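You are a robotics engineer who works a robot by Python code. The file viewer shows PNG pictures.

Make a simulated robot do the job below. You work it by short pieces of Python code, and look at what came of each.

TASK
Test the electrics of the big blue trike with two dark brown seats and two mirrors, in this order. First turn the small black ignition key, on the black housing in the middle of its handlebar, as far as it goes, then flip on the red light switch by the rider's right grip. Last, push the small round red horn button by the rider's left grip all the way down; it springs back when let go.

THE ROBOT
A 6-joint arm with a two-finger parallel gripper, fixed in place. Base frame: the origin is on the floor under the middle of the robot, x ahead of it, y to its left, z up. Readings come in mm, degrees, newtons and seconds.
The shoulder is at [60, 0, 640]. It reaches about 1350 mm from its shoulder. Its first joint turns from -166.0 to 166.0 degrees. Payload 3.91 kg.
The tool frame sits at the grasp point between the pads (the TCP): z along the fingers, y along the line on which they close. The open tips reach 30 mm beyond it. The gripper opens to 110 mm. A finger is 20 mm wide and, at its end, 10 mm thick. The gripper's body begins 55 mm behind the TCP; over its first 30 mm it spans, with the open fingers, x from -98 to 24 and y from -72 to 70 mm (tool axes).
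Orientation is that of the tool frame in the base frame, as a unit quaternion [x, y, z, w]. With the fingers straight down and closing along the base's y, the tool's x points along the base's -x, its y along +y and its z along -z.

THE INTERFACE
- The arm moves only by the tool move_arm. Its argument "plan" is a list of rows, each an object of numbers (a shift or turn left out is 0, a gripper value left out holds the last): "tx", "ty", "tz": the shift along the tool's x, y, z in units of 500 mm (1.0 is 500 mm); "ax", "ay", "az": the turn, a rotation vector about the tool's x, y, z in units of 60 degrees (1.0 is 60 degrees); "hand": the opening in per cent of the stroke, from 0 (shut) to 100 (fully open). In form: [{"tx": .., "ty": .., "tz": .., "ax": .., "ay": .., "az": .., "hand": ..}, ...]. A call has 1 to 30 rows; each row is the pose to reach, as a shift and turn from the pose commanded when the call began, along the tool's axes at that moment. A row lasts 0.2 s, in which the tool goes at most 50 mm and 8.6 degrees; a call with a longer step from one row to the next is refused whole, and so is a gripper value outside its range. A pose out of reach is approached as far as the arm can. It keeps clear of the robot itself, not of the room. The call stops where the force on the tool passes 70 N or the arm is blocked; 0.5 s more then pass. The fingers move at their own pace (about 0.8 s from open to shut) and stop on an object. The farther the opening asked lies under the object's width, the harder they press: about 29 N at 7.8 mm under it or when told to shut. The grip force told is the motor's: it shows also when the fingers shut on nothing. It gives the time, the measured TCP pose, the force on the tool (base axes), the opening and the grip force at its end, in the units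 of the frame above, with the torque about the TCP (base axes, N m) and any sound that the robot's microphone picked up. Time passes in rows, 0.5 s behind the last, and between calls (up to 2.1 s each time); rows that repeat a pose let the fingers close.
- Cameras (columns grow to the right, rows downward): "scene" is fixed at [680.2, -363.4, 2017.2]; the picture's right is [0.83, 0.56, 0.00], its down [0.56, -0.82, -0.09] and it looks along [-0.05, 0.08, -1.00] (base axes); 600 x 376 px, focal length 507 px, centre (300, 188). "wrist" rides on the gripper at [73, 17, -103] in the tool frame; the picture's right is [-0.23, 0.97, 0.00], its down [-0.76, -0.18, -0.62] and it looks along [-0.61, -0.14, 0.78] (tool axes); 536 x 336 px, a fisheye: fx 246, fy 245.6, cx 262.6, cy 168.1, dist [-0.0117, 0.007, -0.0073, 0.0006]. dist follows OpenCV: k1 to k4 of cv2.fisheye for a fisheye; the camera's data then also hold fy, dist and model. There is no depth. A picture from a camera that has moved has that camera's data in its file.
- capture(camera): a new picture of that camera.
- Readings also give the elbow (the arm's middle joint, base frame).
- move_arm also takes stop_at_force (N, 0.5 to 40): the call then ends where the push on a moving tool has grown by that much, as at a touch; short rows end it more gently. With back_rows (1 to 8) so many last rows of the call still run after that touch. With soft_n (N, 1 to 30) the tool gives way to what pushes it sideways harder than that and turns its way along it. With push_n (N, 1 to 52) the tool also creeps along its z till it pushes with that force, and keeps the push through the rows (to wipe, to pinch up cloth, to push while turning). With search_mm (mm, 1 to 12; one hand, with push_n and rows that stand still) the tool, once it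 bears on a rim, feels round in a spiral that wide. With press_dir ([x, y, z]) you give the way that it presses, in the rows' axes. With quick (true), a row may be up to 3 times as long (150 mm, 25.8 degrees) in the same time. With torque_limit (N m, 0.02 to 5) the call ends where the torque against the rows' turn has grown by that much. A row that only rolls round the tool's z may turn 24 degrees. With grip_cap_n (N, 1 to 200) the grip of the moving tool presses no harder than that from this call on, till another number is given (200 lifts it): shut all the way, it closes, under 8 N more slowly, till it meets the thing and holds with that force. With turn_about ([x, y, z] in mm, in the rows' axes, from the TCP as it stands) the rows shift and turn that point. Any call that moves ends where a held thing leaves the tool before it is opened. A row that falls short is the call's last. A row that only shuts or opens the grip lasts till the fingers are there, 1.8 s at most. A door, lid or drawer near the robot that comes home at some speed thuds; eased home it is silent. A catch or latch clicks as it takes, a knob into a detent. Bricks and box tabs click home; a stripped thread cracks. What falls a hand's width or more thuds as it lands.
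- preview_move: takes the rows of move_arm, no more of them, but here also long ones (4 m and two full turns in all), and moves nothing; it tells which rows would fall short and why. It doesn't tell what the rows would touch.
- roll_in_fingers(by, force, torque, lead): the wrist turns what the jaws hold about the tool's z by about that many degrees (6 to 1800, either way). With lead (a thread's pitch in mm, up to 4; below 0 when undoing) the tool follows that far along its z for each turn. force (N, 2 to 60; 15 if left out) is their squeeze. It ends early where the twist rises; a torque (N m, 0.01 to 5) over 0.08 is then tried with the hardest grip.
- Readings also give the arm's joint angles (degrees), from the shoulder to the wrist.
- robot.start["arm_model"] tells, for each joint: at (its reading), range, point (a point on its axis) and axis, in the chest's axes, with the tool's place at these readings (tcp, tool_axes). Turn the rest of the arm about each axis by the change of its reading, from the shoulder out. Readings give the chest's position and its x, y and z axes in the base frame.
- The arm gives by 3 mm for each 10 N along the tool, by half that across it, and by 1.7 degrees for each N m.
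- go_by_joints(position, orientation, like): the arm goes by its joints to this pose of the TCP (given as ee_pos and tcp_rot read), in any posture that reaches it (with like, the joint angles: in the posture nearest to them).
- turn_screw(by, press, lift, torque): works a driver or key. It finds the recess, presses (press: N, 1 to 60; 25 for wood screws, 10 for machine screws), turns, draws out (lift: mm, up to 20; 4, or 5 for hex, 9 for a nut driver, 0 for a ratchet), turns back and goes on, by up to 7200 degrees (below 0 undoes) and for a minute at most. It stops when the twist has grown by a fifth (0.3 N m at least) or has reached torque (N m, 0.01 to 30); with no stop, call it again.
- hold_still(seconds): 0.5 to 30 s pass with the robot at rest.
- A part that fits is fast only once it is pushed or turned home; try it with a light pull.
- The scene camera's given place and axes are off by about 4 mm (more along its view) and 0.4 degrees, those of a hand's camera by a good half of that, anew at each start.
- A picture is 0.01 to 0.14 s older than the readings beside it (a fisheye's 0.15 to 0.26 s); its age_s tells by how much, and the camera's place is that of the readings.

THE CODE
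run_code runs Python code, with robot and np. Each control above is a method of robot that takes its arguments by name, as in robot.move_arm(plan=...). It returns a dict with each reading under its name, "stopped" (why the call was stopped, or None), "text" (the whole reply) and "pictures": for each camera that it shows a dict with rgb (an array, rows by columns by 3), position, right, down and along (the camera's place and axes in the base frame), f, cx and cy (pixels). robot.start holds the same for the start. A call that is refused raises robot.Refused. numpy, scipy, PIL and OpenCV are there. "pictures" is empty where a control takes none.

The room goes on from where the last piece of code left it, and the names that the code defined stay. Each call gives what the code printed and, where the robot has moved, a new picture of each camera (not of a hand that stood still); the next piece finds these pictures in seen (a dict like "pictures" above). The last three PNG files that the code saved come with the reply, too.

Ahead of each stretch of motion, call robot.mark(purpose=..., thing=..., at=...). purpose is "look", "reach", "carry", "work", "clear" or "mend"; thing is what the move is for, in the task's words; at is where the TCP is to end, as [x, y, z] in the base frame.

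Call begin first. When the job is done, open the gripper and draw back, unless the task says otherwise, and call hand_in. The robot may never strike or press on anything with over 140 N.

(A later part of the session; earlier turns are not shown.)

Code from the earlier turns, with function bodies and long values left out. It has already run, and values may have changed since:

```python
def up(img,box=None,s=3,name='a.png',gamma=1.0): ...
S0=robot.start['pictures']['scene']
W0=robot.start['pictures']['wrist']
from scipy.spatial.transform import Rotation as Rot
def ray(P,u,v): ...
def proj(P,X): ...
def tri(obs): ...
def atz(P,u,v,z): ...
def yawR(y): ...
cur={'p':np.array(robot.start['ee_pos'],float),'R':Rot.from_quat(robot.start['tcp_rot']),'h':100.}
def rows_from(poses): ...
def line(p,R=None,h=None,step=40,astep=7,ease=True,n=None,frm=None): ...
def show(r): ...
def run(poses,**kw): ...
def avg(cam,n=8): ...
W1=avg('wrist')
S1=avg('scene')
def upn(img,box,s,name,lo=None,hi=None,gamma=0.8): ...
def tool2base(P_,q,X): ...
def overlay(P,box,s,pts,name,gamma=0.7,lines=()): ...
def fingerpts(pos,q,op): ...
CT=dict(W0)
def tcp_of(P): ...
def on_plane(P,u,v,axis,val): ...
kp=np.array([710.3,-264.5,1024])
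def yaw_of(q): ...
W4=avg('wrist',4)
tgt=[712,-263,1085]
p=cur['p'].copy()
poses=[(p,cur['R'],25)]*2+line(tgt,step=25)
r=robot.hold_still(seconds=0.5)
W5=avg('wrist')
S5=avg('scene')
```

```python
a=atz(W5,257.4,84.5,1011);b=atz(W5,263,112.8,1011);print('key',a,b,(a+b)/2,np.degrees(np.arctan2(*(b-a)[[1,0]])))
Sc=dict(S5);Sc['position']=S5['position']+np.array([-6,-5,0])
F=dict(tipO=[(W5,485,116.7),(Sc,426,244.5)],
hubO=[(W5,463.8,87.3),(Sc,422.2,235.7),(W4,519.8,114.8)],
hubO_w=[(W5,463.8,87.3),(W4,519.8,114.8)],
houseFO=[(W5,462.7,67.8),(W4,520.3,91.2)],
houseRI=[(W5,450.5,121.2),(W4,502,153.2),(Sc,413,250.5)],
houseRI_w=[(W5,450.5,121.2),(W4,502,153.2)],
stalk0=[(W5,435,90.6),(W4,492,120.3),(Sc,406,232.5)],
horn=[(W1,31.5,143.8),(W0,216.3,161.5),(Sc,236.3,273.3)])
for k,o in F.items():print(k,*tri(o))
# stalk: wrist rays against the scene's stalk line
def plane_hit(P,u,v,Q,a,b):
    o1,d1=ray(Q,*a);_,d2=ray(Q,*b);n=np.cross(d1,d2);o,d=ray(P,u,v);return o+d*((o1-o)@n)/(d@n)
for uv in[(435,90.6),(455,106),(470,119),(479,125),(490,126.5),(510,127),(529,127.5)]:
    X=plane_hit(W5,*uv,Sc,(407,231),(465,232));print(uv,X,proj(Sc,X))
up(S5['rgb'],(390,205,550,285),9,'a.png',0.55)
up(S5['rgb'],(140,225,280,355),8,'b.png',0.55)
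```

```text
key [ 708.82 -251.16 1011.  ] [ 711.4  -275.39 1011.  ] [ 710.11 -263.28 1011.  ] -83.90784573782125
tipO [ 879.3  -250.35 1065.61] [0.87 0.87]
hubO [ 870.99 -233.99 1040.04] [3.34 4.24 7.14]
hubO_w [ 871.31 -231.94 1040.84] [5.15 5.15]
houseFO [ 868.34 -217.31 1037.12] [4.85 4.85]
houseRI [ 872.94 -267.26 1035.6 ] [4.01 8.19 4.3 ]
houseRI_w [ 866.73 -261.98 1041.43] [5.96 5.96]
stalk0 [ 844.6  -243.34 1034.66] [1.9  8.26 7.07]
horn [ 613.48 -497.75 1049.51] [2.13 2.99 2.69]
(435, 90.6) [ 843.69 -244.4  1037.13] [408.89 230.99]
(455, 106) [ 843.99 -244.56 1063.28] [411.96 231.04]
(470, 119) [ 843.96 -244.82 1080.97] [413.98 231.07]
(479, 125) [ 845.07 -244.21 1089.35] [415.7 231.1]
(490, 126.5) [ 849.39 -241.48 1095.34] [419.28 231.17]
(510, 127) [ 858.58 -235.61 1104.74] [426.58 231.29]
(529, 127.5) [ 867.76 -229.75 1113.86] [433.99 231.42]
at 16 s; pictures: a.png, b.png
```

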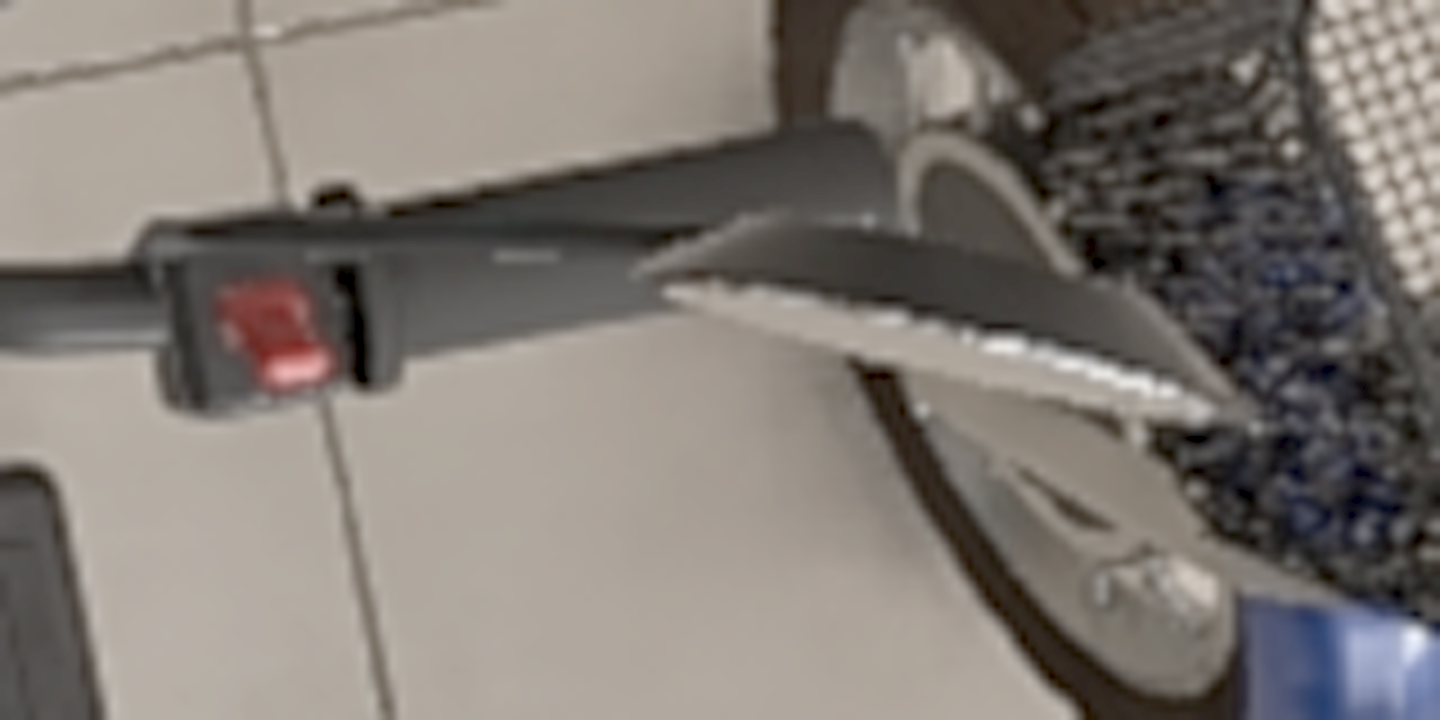

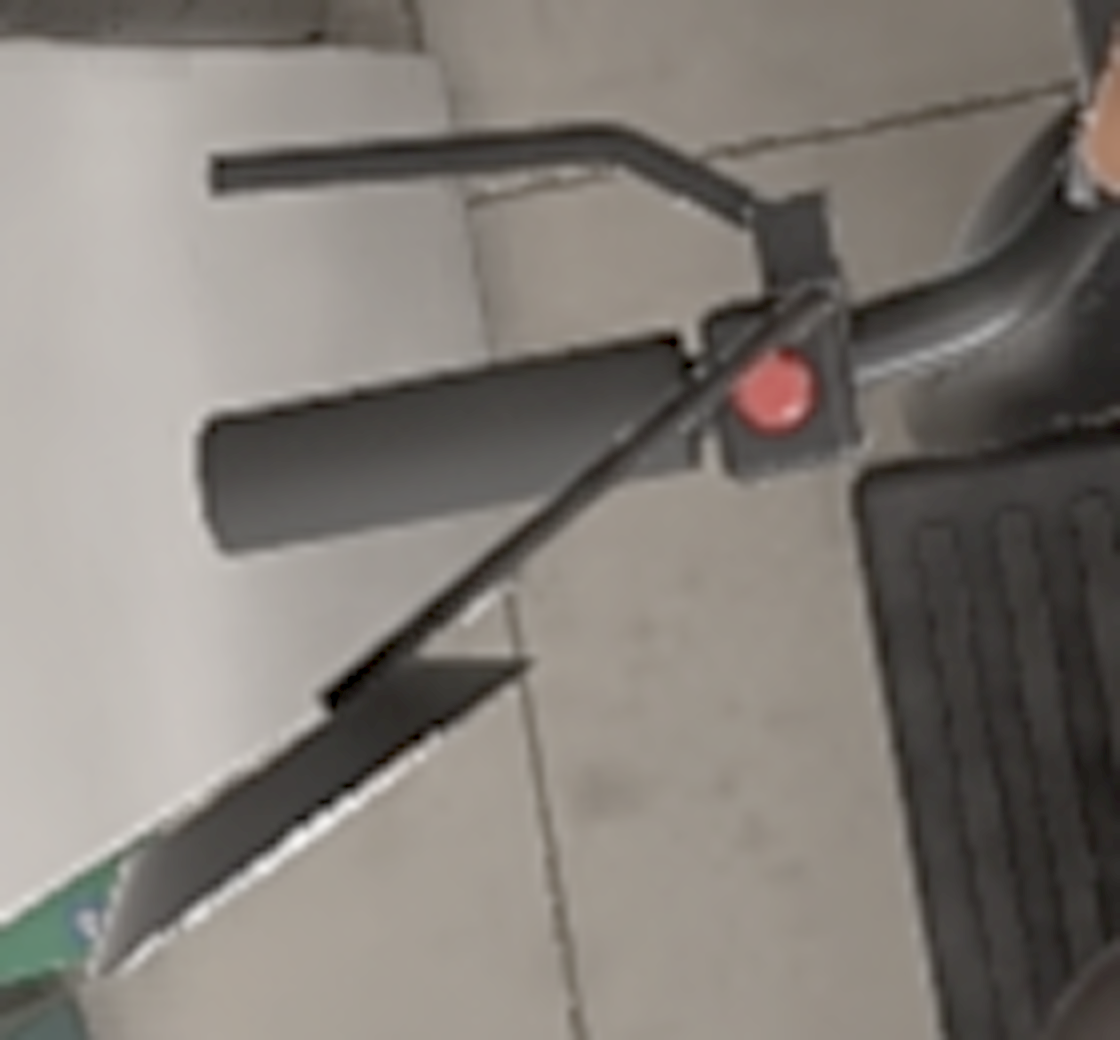

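```python
def in_tool(P,pos,q):
    R=Rot.from_quat(q);Q=dict(P);Q['position']=R.inv().apply(P['position']+np.array([-6,-5,0])-np.array(pos))
    for k in('right','down','along'):Q[k]=R.inv().apply(P[k])
    return Q
T0=in_tool(S0,robot.start['ee_pos'],robot.start['tcp_rot']);T1=in_tool(S1,[711.6,-257.3,1106.3],[0.111,0.994,-0.002,-0.002]);T5=in_tool(S5,[713.4,-264,1084],[0.647,0.762,0,0.001])
print('orange',tri([(T0,198.5,227.5),(T1,385.5,266),(T5,298,241.5)]))
print('screw',tri([(T0,202.6,179.5),(T1,399.2,229.2),(T5,334.3,241.2)]))
print('cam in S5',proj(T5,[73,17,-103]))
U=np.array([0.712,0.702,0]);Fw=np.array([-0.702,0.712,0]);Z=np.array([0,0,1.])
hub=np.array([869.6,-245,1040]);horn=np.array([613.5,-498,1049])
def uf(X,o=hub):d=np.array(X)-o;return np.array([d@U,d@Fw,X[2]])
print('tip',uf(atz(Sc,422.7,245.3,1066)),'hub',uf(atz(Sc,419,239,1043)))
for z in(1160,1190,1220):
    print(z,'R',uf(atz(Sc,461,235,z)),uf(atz(Sc,529,251,z)),'L',uf(atz(Sc,206,307.3,z),horn),uf(atz(Sc,151.5,346.5,z),horn),'stalk end L',uf(atz(Sc,180.5,312,z),horn))
# left stalk from W0 against the scene line
for uv in[(231,154),(228,173),(222,178),(200,188),(172,202)]:
    X=plane_hit(W0,*uv,Sc,(242.5,261.5),(181,312));print(uv,uf(X,horn),proj(Sc,X))
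for uv in[(43,125),(20,146),(1,167)]:
    X=plane_hit(W1,*uv,Sc,(242.5,261.5),(181,312));print('W1',uv,uf(X,horn),proj(Sc,X))
up(np.hstack([S0['rgb'][90:270,70:250],S1['rgb'][120:300,280:460],S5['rgb'][110:290,250:430]]),None,3,'a.png',0.6)
```

```text
orange (array([-110.15,  -52.89, -122.6 ]), array([1.91, 2.31, 2.87]))
screw (array([ -83.9 ,   -1.26, -136.42]), array([1.08, 0.71, 1.62]))
cam in S5 [382.8  159.79]
tip [  -4.16  -11.15 1066.  ] hub [  -3.31    0.4  1043.  ]
1160 R [  40.9    -0.04 1160.  ] [ 147.54  -47.   1160.  ] L [ -41.26  -39.55 1160.  ] [-140.24  -85.91 1160.  ] stalk end L [ -84.17  -39.41 1160.  ]
1190 R [  31.56    1.69 1190.  ] [ 134.48  -43.63 1190.  ] L [ -35.12  -36.43 1190.  ] [-130.63  -81.17 1190.  ] stalk end L [ -76.53  -36.29 1190.  ]
1220 R [  22.23    3.41 1220.  ] [ 121.42  -40.26 1220.  ] L [ -28.97  -33.31 1220.  ] [-121.03  -76.42 1220.  ] stalk end L [ -68.89  -33.17 1220.  ]
(231, 154) [  15.26   19.35 1034.68] [242.   261.87]
(228, 173) [  16.33   18.15 1084.64] [239.57 263.87]
(222, 178) [   9.46   13.91 1096.95] [235.39 267.3 ]
(200, 188) [ -16.82   -1.46 1121.31] [220.29 279.7 ]
(172, 202) [ -47.91  -19.75 1152.92] [200.92 295.61]
W1 (43, 125) [  12.75   17.91 1036.18] [240.75 262.9 ]
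W1 (20, 146) [   3.88   11.73 1071.95] [234.33 268.17]
W1 (1, 167) [   1.48    9.22 1105.25] [230.83 271.04]
at 16 s; pictures: a.png
```

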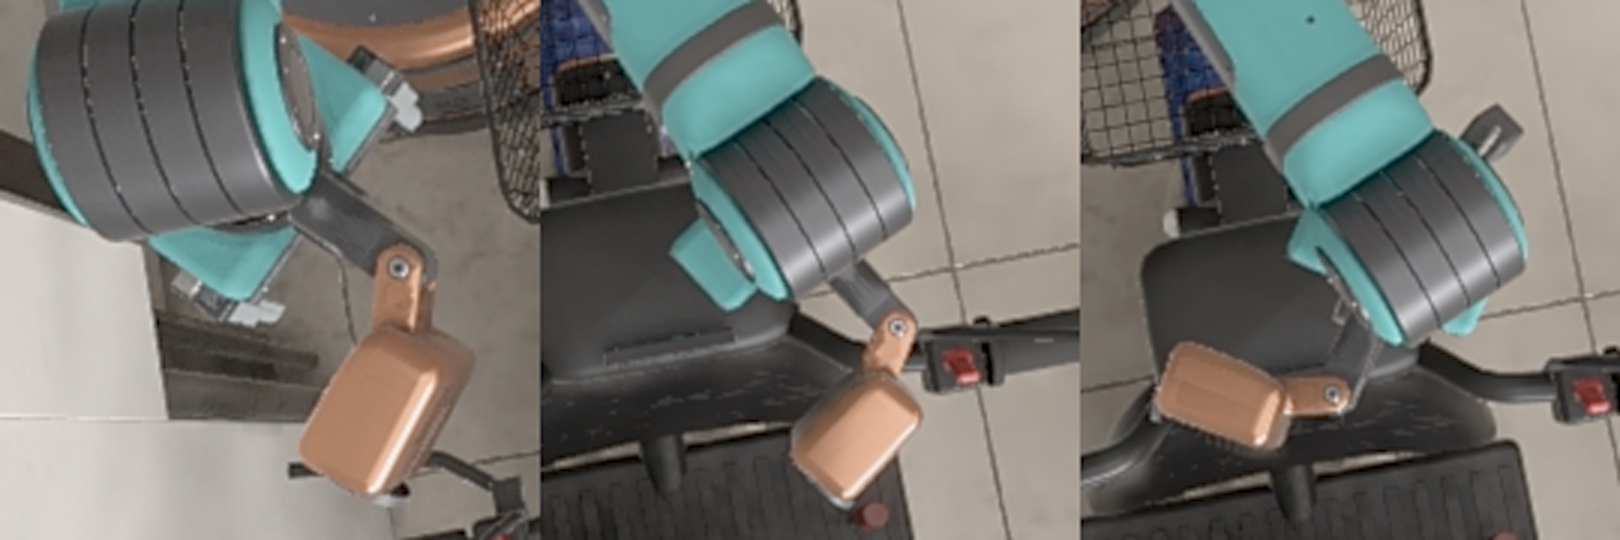

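```python
for uv in[(180+690/6-.5,70+352/6-.5),(180+660/6-.5,70+355/6-.5),(180+635/6-.5,70+240/6-.5),(180+525/6-.5,70+232/6-.5),(180+768/6-.5,70+715/6-.5),(180+262/6-.5,70+440/6-.5),(180+320/6-.5,70+410/6-.5),(180+185/6-.5,70+780/6-.5)]:
    print(np.round(uv,1),on_plane(CT,*uv,0,12.5))
def B(u,f,z,o=hub):return np.array([o[0],o[1],0])+u*U+f*Fw+z*Z
def seg(a,b,n=25):return [np.array(a)+(np.array(b)-np.array(a))*t for t in np.linspace(0,1,n)]
obsR=seg(B(-18,18,1035),B(-18,18,1087))+seg(B(-18,18,1087),B(80,-3,1180))
obsL=seg(B(16,18,1035,horn),B(16,18,1087,horn))+seg(B(16,18,1087,horn),B(-77,-36,1183,horn))
mirR=[];mirL=[]
for z in np.arange(1150,1245,10):
    mirR+=seg(B(26,0,z),B(140,-47,z),12)+seg(B(40,12,z),B(125,-20,z),8)
    mirL+=seg(B(-30,-36,z,horn),B(-135,-84,z,horn),12)
obsR,obsL,mirR,mirL=map(np.array,(obsR,obsL,mirR,mirL))
boxes={'tip':([-10,-10,12],[10,10,30]),'finger':([-11,-20,-55],[11,20,12]),'body':([-28,-72,-135],[28,72,-55]),'wrist':([-55,-55,-270],[55,55,-135]),
'cam':([20,-5,-140],[100,40,-82]),'orange':([-145,-95,-150],[-70,15,-65]),'brk':([-100,-20,-150],[0,20,-100])}
def clear(p,R,pts,detail=False):
    q=R.inv().apply(pts-p);out={}
    for k,(lo,hi) in boxes.items():
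        d=np.maximum(np.maximum(np.array(lo)-q,q-np.array(hi)),0);out[k]=np.linalg.norm(d,axis=1).min()
    return out if detail else min(out.values())
def pose(yaw,lu,lf):
    # the hand's top leans by lu degrees toward the rider's right and lf toward the front
    v=np.tan(np.radians(lu))*U+np.tan(np.radians(lf))*Fw+Z;v/=np.linalg.norm(v)
    ax=np.cross(Z,v);a=np.arcsin(np.linalg.norm(ax))
    return Rot.from_rotvec(ax/max(np.linalg.norm(ax),1e-9)*a)*yawR(yaw)
AM=robot.start['arm_model']
def fk(j):
    R=Rot.identity();t=np.zeros(3)
    for i in range(7):
        if i==2:continue
        ax=np.array(AM['axis'][i]);pt=np.array(AM['point'][i]);Ri=Rot.from_rotvec(ax/np.linalg.norm(ax)*np.radians(j[i]-AM['at'][i]))
        t=t+R.apply(pt-Ri.apply(pt));R=R*Ri
    return R.apply(AM['tcp'])+t+np.array([63.5,-1,639.8]),R*Rot.from_matrix(np.array(AM['tool_axes']).T)
from scipy.optimize import least_squares
def ik(p,R,j0=(22,10,0,76,0,93,58)):
    idx=[0,1,3,4,5,6]
    def f(x):
        j=np.zeros(7);j[idx]=x;a,b=fk(j);return np.r_[a-p,300*(b*R.inv()).as_rotvec()]
    return least_squares(f,np.array(j0,float)[idx]).x
print(fk([22.1,10.8,0,75.7,-0.1,93.2,58.6])[0])
print('SWITCH (end of push: front face at f=8, z 1058)')
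for yaw in(-45,-60,-80):
  for lu,lf in[(0,-20),(-15,-15),(-15,-20),(-20,-20),(-20,-25),(-30,-20),(-30,-10)]:
    R=pose(yaw,lu,lf);p=B(-3,8,1056)-R.apply([10,0,30])
    print(yaw,lu,lf,'stalk',{k:round(v) for k,v in clear(p,R,obsR,True).items() if v<45},'mirror',round(clear(p,R,mirR)),ik(p,R).round(0))
print('HORN')
for yaw in(-45,-30,-15,0,20,45):
  for lu,lf in[(15,-15),(20,-15),(20,-20),(25,-10),(30,-15),(30,-5)]:
    R=pose(yaw,lu,lf);p=B(0,-2,1044,horn)-R.apply([0,0,30])
    print(yaw,lu,lf,'stalk',{k:round(v) for k,v in clear(p,R,obsL,True).items() if v<45},'mirror',round(clear(p,R,mirL)),ik(p,R).round(0))
```

```text
[294.5 128.2] [12.5  17.25  0.86]
[289.5 128.7] [12.5  14.79  1.28]
[285.3 109.5] [12.5  14.47 23.98]
[267.  108.2] [12.5   3.85 30.88]
[307.5 188.7] [ 12.5   17.45 -42.22]
[223.2 142.8] [ 12.5  -19.34   0.44]
[232.8 137.8] [ 12.5  -14.48   3.43]
[210.3 199.5] [ 12.5  -19.17 -39.61]
[ 710.19 -263.52 1090.63]
SWITCH (end of push: front face at f=8, z 1058)
-45 0 -20 stalk {'tip': 11, 'finger': 15, 'body': 9, 'cam': 24} mirror 0 [ 19.  38.  36.  10. 124.  30.]
-45 -15 -15 stalk {'tip': 11, 'finger': 13, 'body': 9} mirror 0 [ 22.  31.  49.  20. 108.  28.]
-45 -15 -20 stalk {'tip': 11, 'finger': 15, 'body': 12} mirror 2 [ 23.  33.  45.  23. 113.  29.]
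-45 -20 -20 stalk {'tip': 11, 'finger': 14, 'body': 19} mirror 2 [ 24.  32.  48.  26. 109.  28.]
-45 -20 -25 stalk {'tip': 11, 'finger': 16, 'body': 23} mirror 10 [ 24.  34.  45.  29. 115.  30.]
-45 -30 -20 stalk {'tip': 11, 'finger': 14, 'body': 34} mirror 11 [ 26.  29.  55.  34. 103.  25.]
-45 -30 -10 stalk {'tip': 11, 'finger': 11, 'body': 33} mirror 10 [25. 25. 60. 31. 93. 22.]
-60 0 -20 stalk {'tip': 9, 'finger': 11, 'body': 19, 'cam': 17} mirror 0 [ 20.  38.  36.  10. 123.  45.]
-60 -15 -15 stalk {'tip': 9, 'finger': 10, 'body': 20, 'cam': 44} mirror 8 [ 22.  31.  49.  20. 108.  42.]
-60 -15 -20 stalk {'tip': 9, 'finger': 11, 'body': 27, 'cam': 45} mirror 9 [ 23.  33.  46.  23. 113.  44.]
-60 -20 -20 stalk {'tip': 9, 'finger': 11, 'body': 30} mirror 18 [ 24.  32.  49.  26. 109.  43.]
-60 -20 -25 stalk {'tip': 9, 'finger': 13, 'body': 36} mirror 17 [ 24.  34.  46.  29. 114.  45.]
-60 -30 -20 stalk {'tip': 9, 'finger': 11, 'body': 40} mirror 24 [ 26.  29.  55.  34. 102.  40.]
-60 -30 -10 stalk {'tip': 9, 'finger': 9, 'body': 34} mirror 12 [25. 25. 61. 31. 93. 37.]
-80 0 -20 stalk {'tip': 8, 'finger': 5, 'body': 26, 'cam': 4} mirror 0 [ 20.  37.  37.  10. 123.  64.]
-80 -15 -15 stalk {'tip': 8, 'finger': 5, 'body': 33, 'cam': 35} mirror 0 [ 23.  30.  50.  20. 107.  62.]
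-80 -15 -20 stalk {'tip': 8, 'finger': 6, 'body': 38, 'cam': 34} mirror 0 [ 23.  33.  46.  22. 113.  64.]
-80 -20 -20 stalk {'tip': 8, 'finger': 7, 'body': 42, 'cam': 44} mirror 0 [ 24.  31.  50.  26. 109.  63.]
-80 -20 -25 stalk {'tip': 8, 'finger': 8, 'cam': 43} mirror 0 [ 24.  34.  46.  29. 114.  64.]
-80 -30 -20 stalk {'tip': 7, 'finger': 7} mirror 19 [ 26.  28.  56.  34. 102.  59.]
-80 -30 -10 stalk {'tip': 6, 'finger': 5, 'body': 45} mirror 31 [26. 24. 61. 31. 93. 56.]
HORN
-45 15 -15 stalk {'tip': 12, 'finger': 12, 'body': 0} mirror 0 [ 38.  22.  63. -13. 111.   4.]
-45 20 -15 stalk {'tip': 12, 'finger': 13, 'body': 3} mirror 0 [ 37.  22.  63. -18. 111.   4.]
-45 20 -20 stalk {'tip': 12, 'finger': 15, 'body': 3} mirror 0 [ 37.  25.  61. -18. 116.   3.]
-45 25 -10 stalk {'tip': 11, 'finger': 10, 'body': 11} mirror 1 [ 35.  20.  67. -23. 106.   6.]
-45 30 -15 stalk {'tip': 12, 'finger': 13, 'body': 20} mirror 8 [ 34.  22.  65. -28. 111.   5.]
-45 30 -5 stalk {'tip': 11, 'finger': 7, 'body': 20} mirror 10 [ 34.  19.  70. -29. 101.   8.]
-30 15 -15 stalk {'tip': 12, 'finger': 10, 'body': 1} mirror 0 [ 38.  22.  63. -13. 111. -11.]
-30 20 -15 stalk {'tip': 12, 'finger': 10, 'body': 2} mirror 0 [ 37.  22.  63. -18. 111. -11.]
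-30 20 -20 stalk {'tip': 12, 'finger': 11, 'body': 9} mirror 0 [ 37.  25.  61. -18. 116. -12.]
-30 25 -10 stalk {'tip': 10, 'finger': 8, 'body': 10} mirror 3 [ 35.  20.  67. -23. 106.  -9.]
-30 30 -15 stalk {'tip': 11, 'finger': 10, 'body': 18} mirror 8 [ 34.  22.  65. -28. 111. -10.]
-30 30 -5 stalk {'tip': 9, 'finger': 7, 'body': 20} mirror 13 [ 34.  19.  70. -29. 101.  -7.]
-15 15 -15 stalk {'tip': 13, 'finger': 5, 'body': 13} mirror 0 [ 38.  22.  63. -13. 111. -26.]
-15 20 -15 stalk {'tip': 12, 'finger': 5, 'body': 17} mirror 0 [ 37.  22.  63. -18. 111. -26.]
-15 20 -20 stalk {'tip': 13, 'finger': 7, 'body': 23} mirror 5 [ 37.  25.  61. -18. 116. -27.]
-15 25 -10 stalk {'tip': 10, 'finger': 4, 'body': 17} mirror 0 [ 35.  20.  67. -23. 106. -24.]
-15 30 -15 stalk {'tip': 11, 'finger': 6, 'body': 28} mirror 5 [ 34.  22.  65. -28. 111. -25.]
-15 30 -5 stalk {'tip': 8, 'finger': 3, 'body': 20} mirror 12 [ 34.  19.  70. -29. 101. -22.]
0 15 -15 stalk {'tip': 15, 'finger': 6, 'body': 19, 'cam': 39} mirror 5 [ 38.  22.  63. -13. 111. -41.]
0 20 -15 stalk {'tip': 14, 'finger': 4, 'body': 25} mirror 12 [ 37.  22.  63. -18. 111. -41.]
0 20 -20 stalk {'tip': 15, 'finger': 6, 'body': 29, 'cam': 44} mirror 18 [ 37.  25.  61. -18. 116. -42.]
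0 25 -10 stalk {'tip': 12, 'finger': 2, 'body': 27} mirror 11 [ 35.  20.  67. -23. 106. -39.]
0 30 -15 stalk {'tip': 12, 'finger': 2, 'body': 36} mirror 21 [ 34.  22.  65. -28. 111. -40.]
0 30 -5 stalk {'tip': 10, 'finger': 0, 'body': 30} mirror 12 [ 34.  19.  70. -29. 101. -37.]
20 15 -15 stalk {'tip': 15, 'finger': 6, 'body': 21, 'cam': 25} mirror 16 [ 38.  22.  63. -13. 111. -61.]
20 20 -15 stalk {'tip': 15, 'finger': 6, 'body': 27, 'cam': 33} mirror 23 [ 37.  22.  63. -18. 111. -61.]
20 20 -20 stalk {'tip': 15, 'finger': 8, 'body': 29, 'cam': 28} mirror 9 [ 37.  25.  61. -18. 116. -62.]
20 25 -10 stalk {'tip': 14, 'finger': 4, 'body': 30, 'cam': 45} mirror 31 [ 35.  20.  67. -23. 106. -59.]
20 30 -15 stalk {'tip': 15, 'finger': 5, 'body': 37} mirror 38 [ 34.  22.  65. -28. 111. -60.]
20 30 -5 stalk {'tip': 12, 'finger': 0, 'body': 34} mirror 34 [ 34.  19.  70. -29. 101. -57.]
45 15 -15 stalk {'tip': 12, 'finger': 5, 'body': 19, 'cam': 1} mirror 0 [ 38.  22.  63. -13. 111. -86.]
45 20 -15 stalk {'tip': 12, 'finger': 5, 'body': 25, 'cam': 12} mirror 0 [ 37.  22.  63. -18. 111. -86.]
45 20 -20 stalk {'tip': 12, 'finger': 6, 'body': 26, 'cam': 12} mirror 0 [ 37.  25.  61. -18. 116. -87.]
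45 25 -10 stalk {'tip': 11, 'finger': 3, 'body': 29, 'cam': 25} mirror 2 [ 35.  20.  67. -23. 106. -84.]
45 30 -15 stalk {'tip': 12, 'finger': 4, 'body': 35, 'cam': 36} mirror 0 [ 34.  22.  65. -28. 111. -85.]
45 30 -5 stalk {'tip': 11, 'finger': 1, 'body': 33, 'cam': 39} mirror 18 [ 34.  19.  70. -29. 101. -82.]
at 16 s; pictures: none, as the robot has not moved
```

```python
boxes['tip']=([-10,-11,1],[10,11,30]);boxes['finger']=([-11,-17,-55],[11,17,1])
bar=np.array(seg(B(-50,0,1035),B(130,0,1035))+seg(B(-50,0,1035),B(-110,30,1000))+seg(B(0,0,1045),B(-3,-12,1067),6)+seg(B(-50,0,1035,horn)+100*U,B(-130,0,1035,horn))+seg([710,-263,990],[710,-263,1013],4))
ALL=np.vstack([obsR,obsL,mirR,mirL,bar])
Rs=pose(-58,-27,-19)
pre=B(-6,-34,1078)-Rs.apply([10,0,30])
print(pre,ik(pre,Rs))
cur['p']=np.array([712,-263,1085.])
def bez(pts,R,h=None,n=None,step=40,astep=7):
    pts=[cur['p']]+[np.array(p,float) for p in pts];R0=cur['R'];rv=(R0.inv()*R).as_rotvec()
    def at(s):
        q=list(pts)
        while len(q)>1:q=[a+(b-a)*s for a,b in zip(q,q[1:])]
        return q[0]
    for m in range(n or 2,31):
        ss=[(lambda t:t*t*(3-2*t))(i/m) for i in range(m+1)]
        if max(np.linalg.norm(at(a)-at(b)) for a,b in zip(ss,ss[1:]))<=step and max(np.diff(ss))*np.degrees(np.linalg.norm(rv))<=astep:break
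    return [(at(s),R0*Rot.from_rotvec(s*rv),h) for s in ss[1:]]
poses=bez([(cur['p']+pre)/2+[0,-20,25],pre],Rs,h=0)
print([round(clear(p,R,ALL)) for p,R,_ in poses])
print(robot.preview_move(plan=rows_from(poses))['text'])
```

```text
[ 891.61 -296.25 1099.75] [ 26.41  35.9   39.98  32.57 109.99  41.44]
[44, 51, 59, 49, 32, 28, 22, 23, 24]
every row is in reach
at 16 s; pictures: scene, wrist
```

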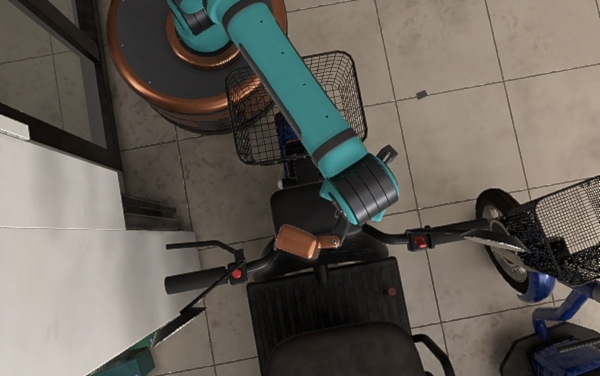

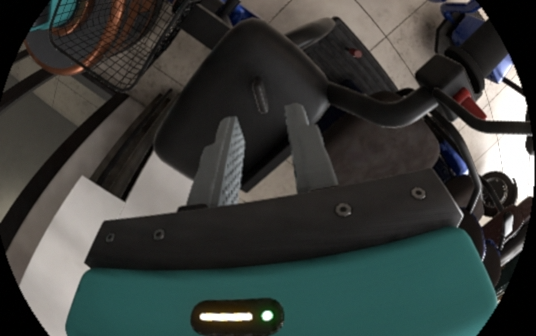

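```python
print('rear right',tri([(W0,385,95.5),(Sc,364.5,139)]))
print('front right',tri([(W0,432.5,40),(Sc,347,53)]))
print('rear left',tri([(W5,124,91),(Sc,244,162)]))
print('front left',tri([(W5,50,40),(Sc,228,74)]))
up(W5['rgb'],(10,0,230,130),6,'a.png',0.6)
up(S5['rgb'],(90,0,400,200),5,'b.png',0.6)
up(W0['rgb'],(280,0,460,110),7,'c.png',0.6)
```

```text
rear right (array([673.45, -83.66, 785.15]), array([0.6, 0.6]))
front right (array([517.43,  71.34, 792.92]), array([1.04, 1.04]))
rear left (array([ 465.  , -298.66,  814.78]), array([0.94, 0.94]))
front left (array([ 309.16, -147.41,  808.1 ]), array([5.08, 5.08]))
at 16 s; pictures: a.png, b.png, c.png
```

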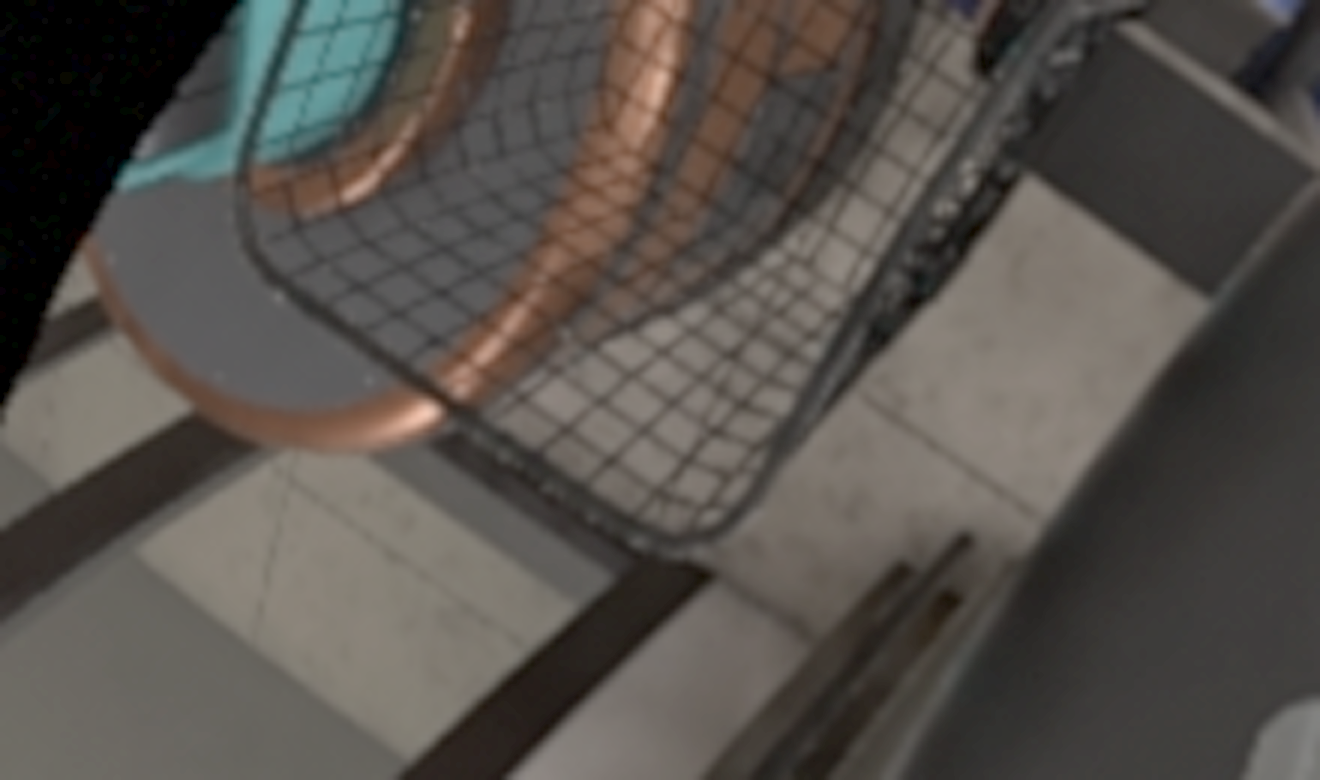

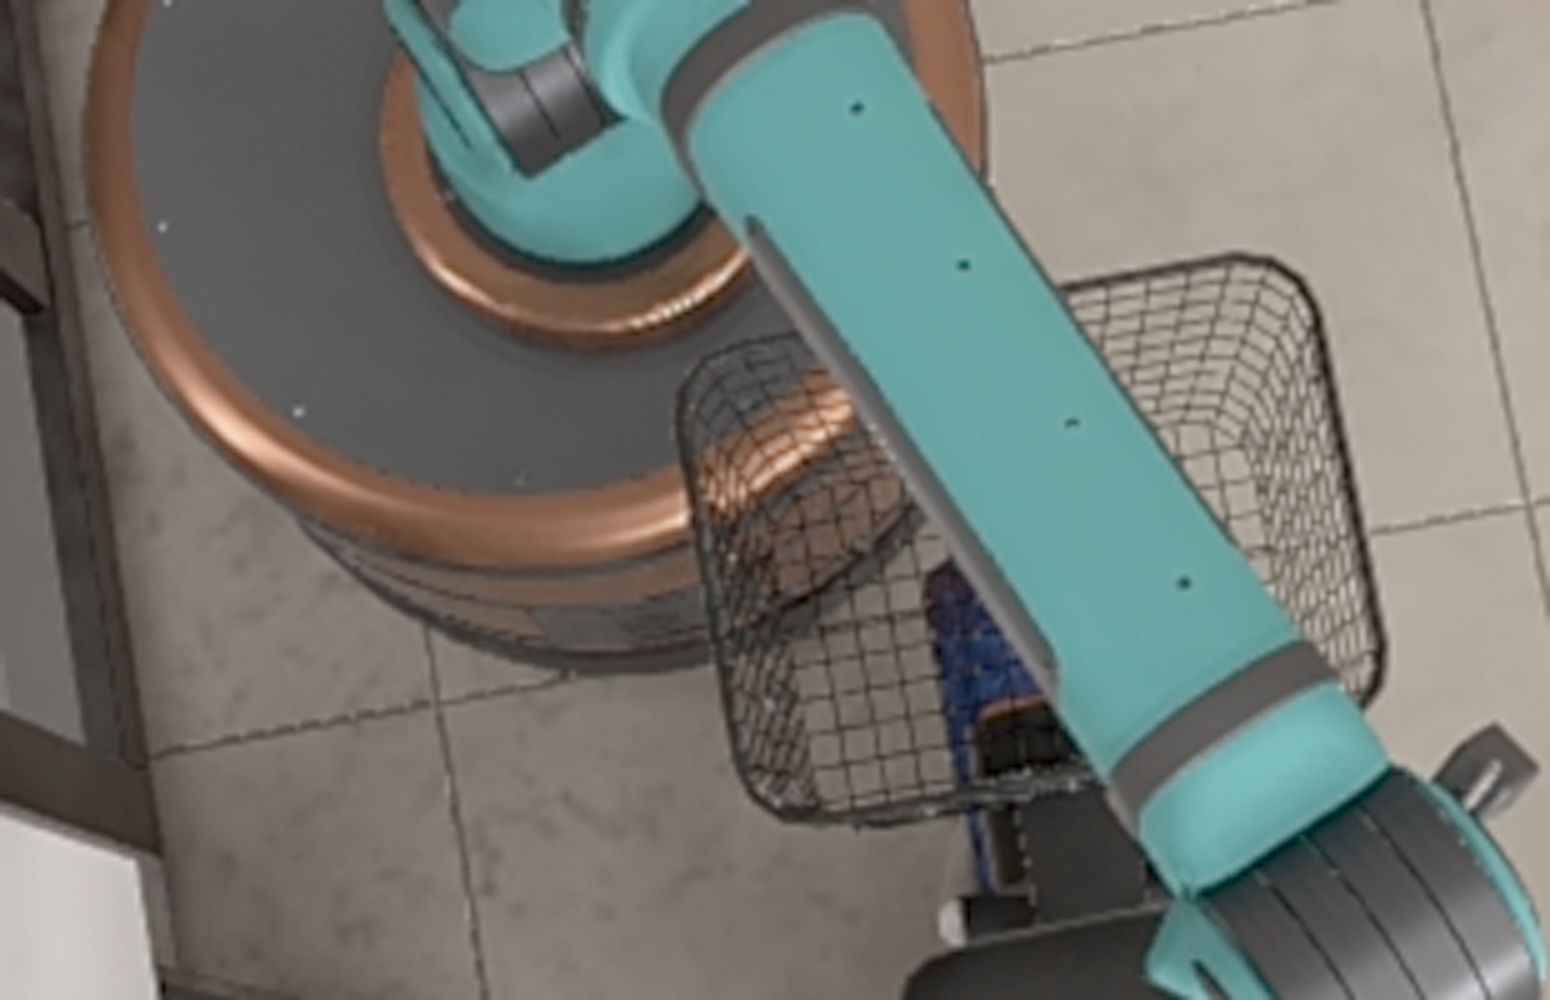

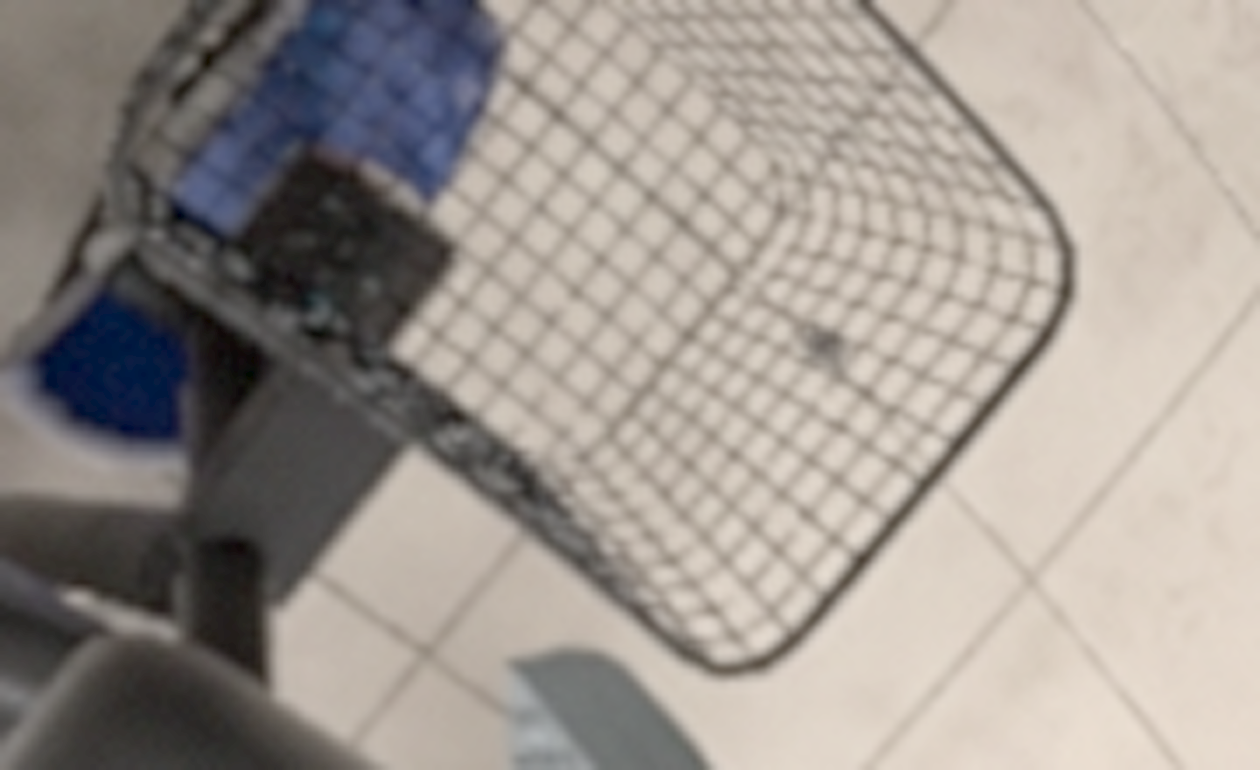

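```python
robot.mark(purpose='reach',thing='red light switch',at=pre.round(1).tolist())
poses=bez([(cur['p']+pre)/2+[0,-20,25],pre],Rs,h=0,step=35,astep=6)
r=run(poses+[poses[-1]])
r6=r;W6=avg('wrist');S6=avg('scene')
up(W6['rgb'],None,2.8,'a.png',0.6);up(S6['rgb'],(300,170,550,340),6,'b.png',0.6)
```

```text
t: 18.2
ee_pos: [892.7, -299.7, 1097.5]
tcp_rot: [0.471, 0.839, 0.26, -0.079]
ft_force: [-0.8, 0.1, 0.1]
moment: [0.01, -0.01, 0.01]
opening: 0.0
grip_force: 22.7
joint angles: [26.6, 35.3, 0.0, 40.1, 32.5, 109.6, 41.7]
elbow: [398.8, -169.5, 1096.6]
joints allow a turn about the tool's z of: [100.0, -180.0]
chest position: [63.9, -1.0, 638.8]
chest axes: [[1.0, 0.0, -0.0052], [0.0, 1.0, 0.0021], [0.0052, -0.0021, 1.0]]
at 18 s; pictures: scene, wrist, a.png, b.png
```

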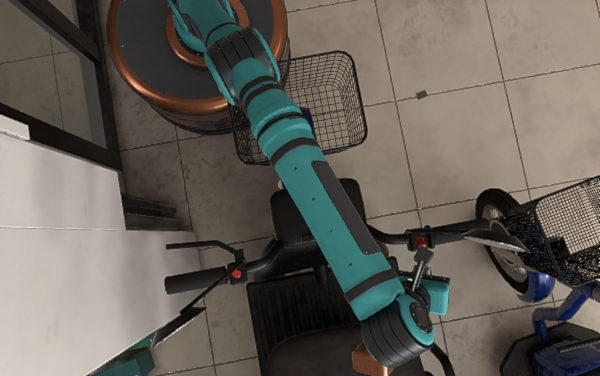

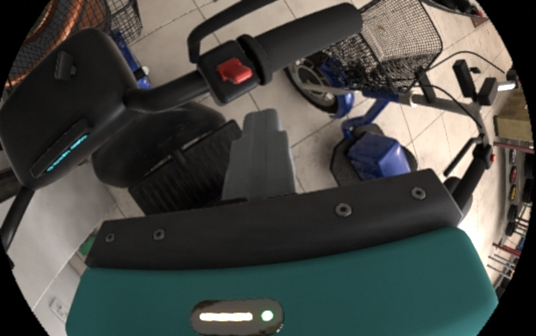

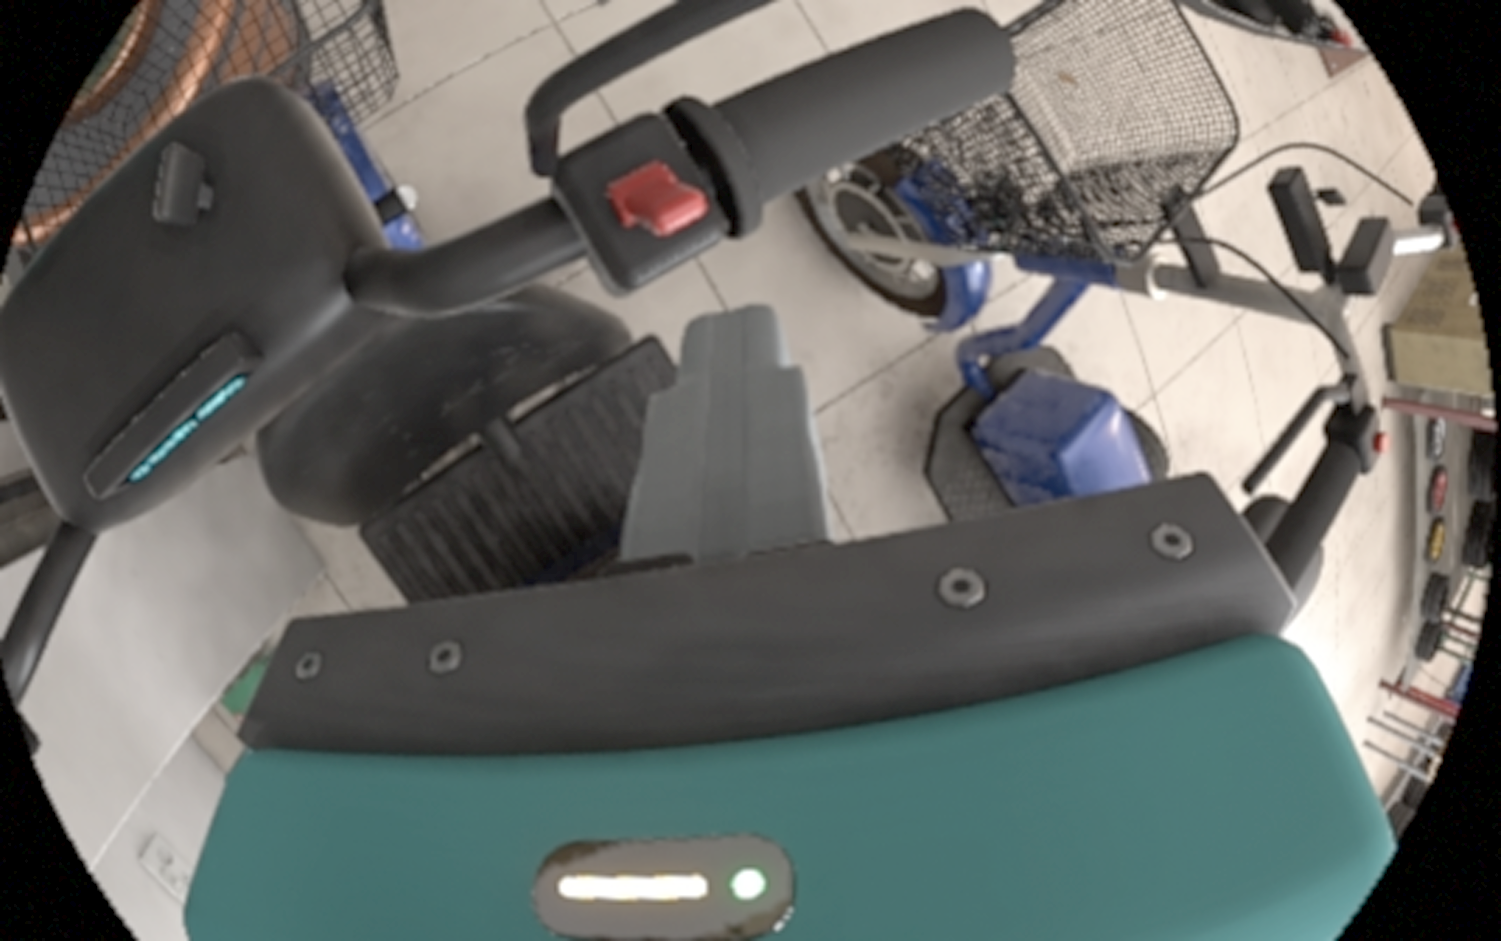

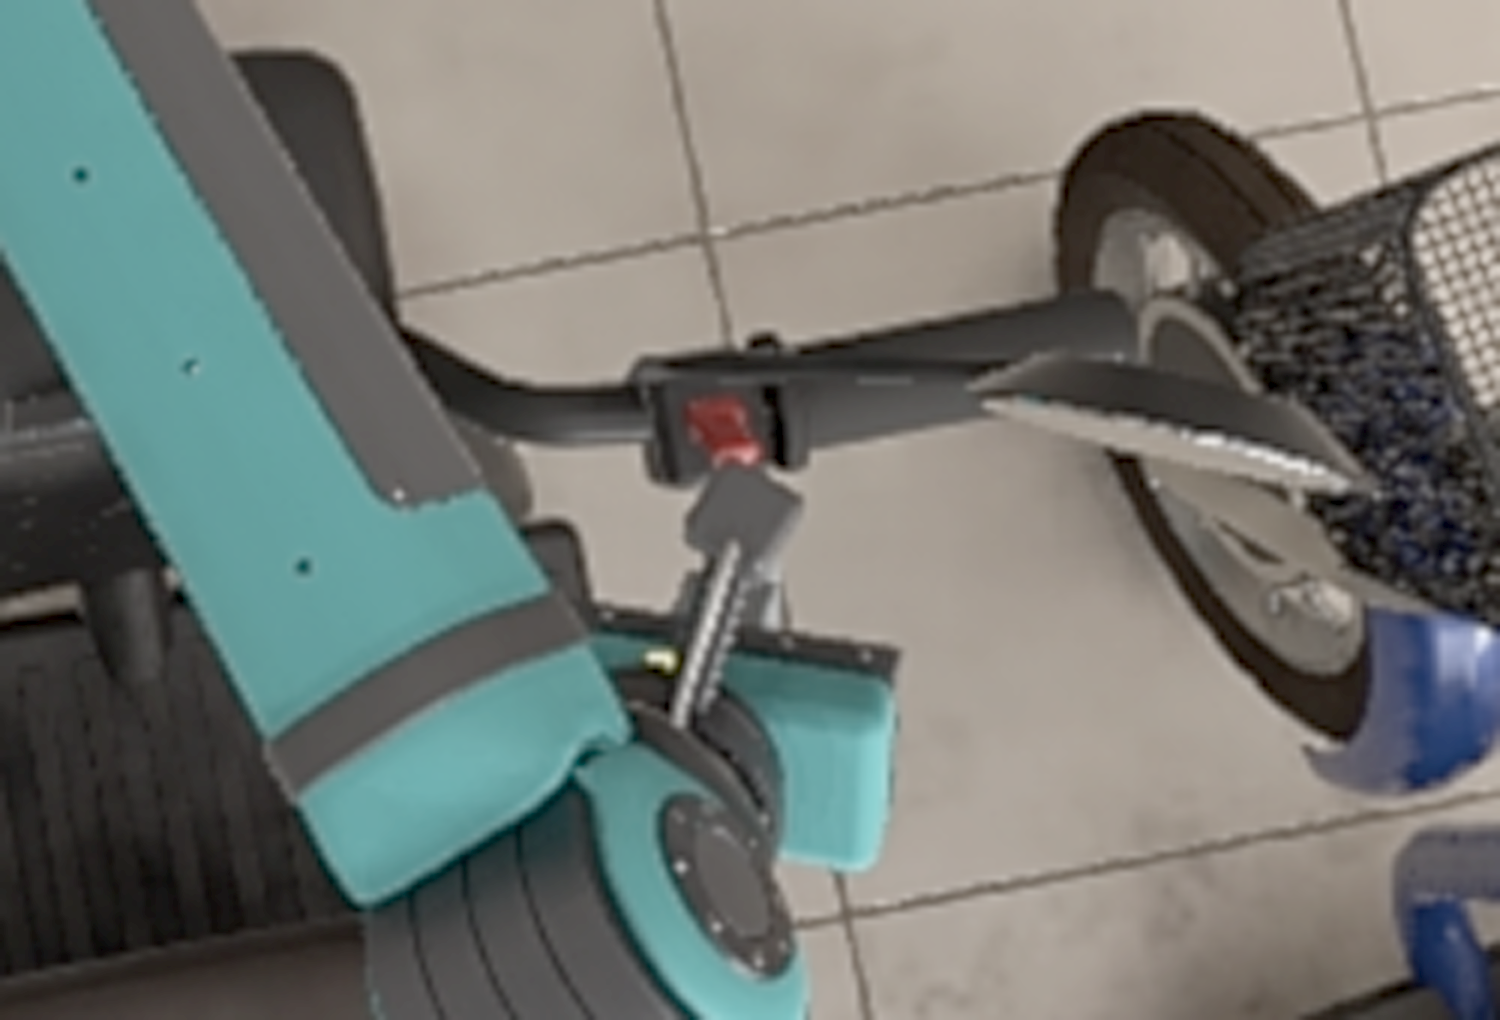

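```python
r=robot.hold_still(seconds=0.5);print(r['ee_pos'],r['tcp_rot'],pre,Rs.as_quat().round(3).tolist())
r6=r;W6=avg('wrist');print(tcp_of(W6)[0])
upn(W6['rgb'],(180,20,290,130),10,'a.png',gamma=0.6)
upn(W6['rgb'],(0,30,130,200),7,'b.png',gamma=0.6,hi=200)
```

```text
[892.5, -299.7, 1097.6] [0.471, 0.839, 0.26, -0.079] [ 891.61 -296.25 1099.75] [0.467, 0.842, 0.259, -0.082]
[ 894.34 -298.54 1099.67]
at 19 s; pictures: scene, wrist, a.png, b.png
```

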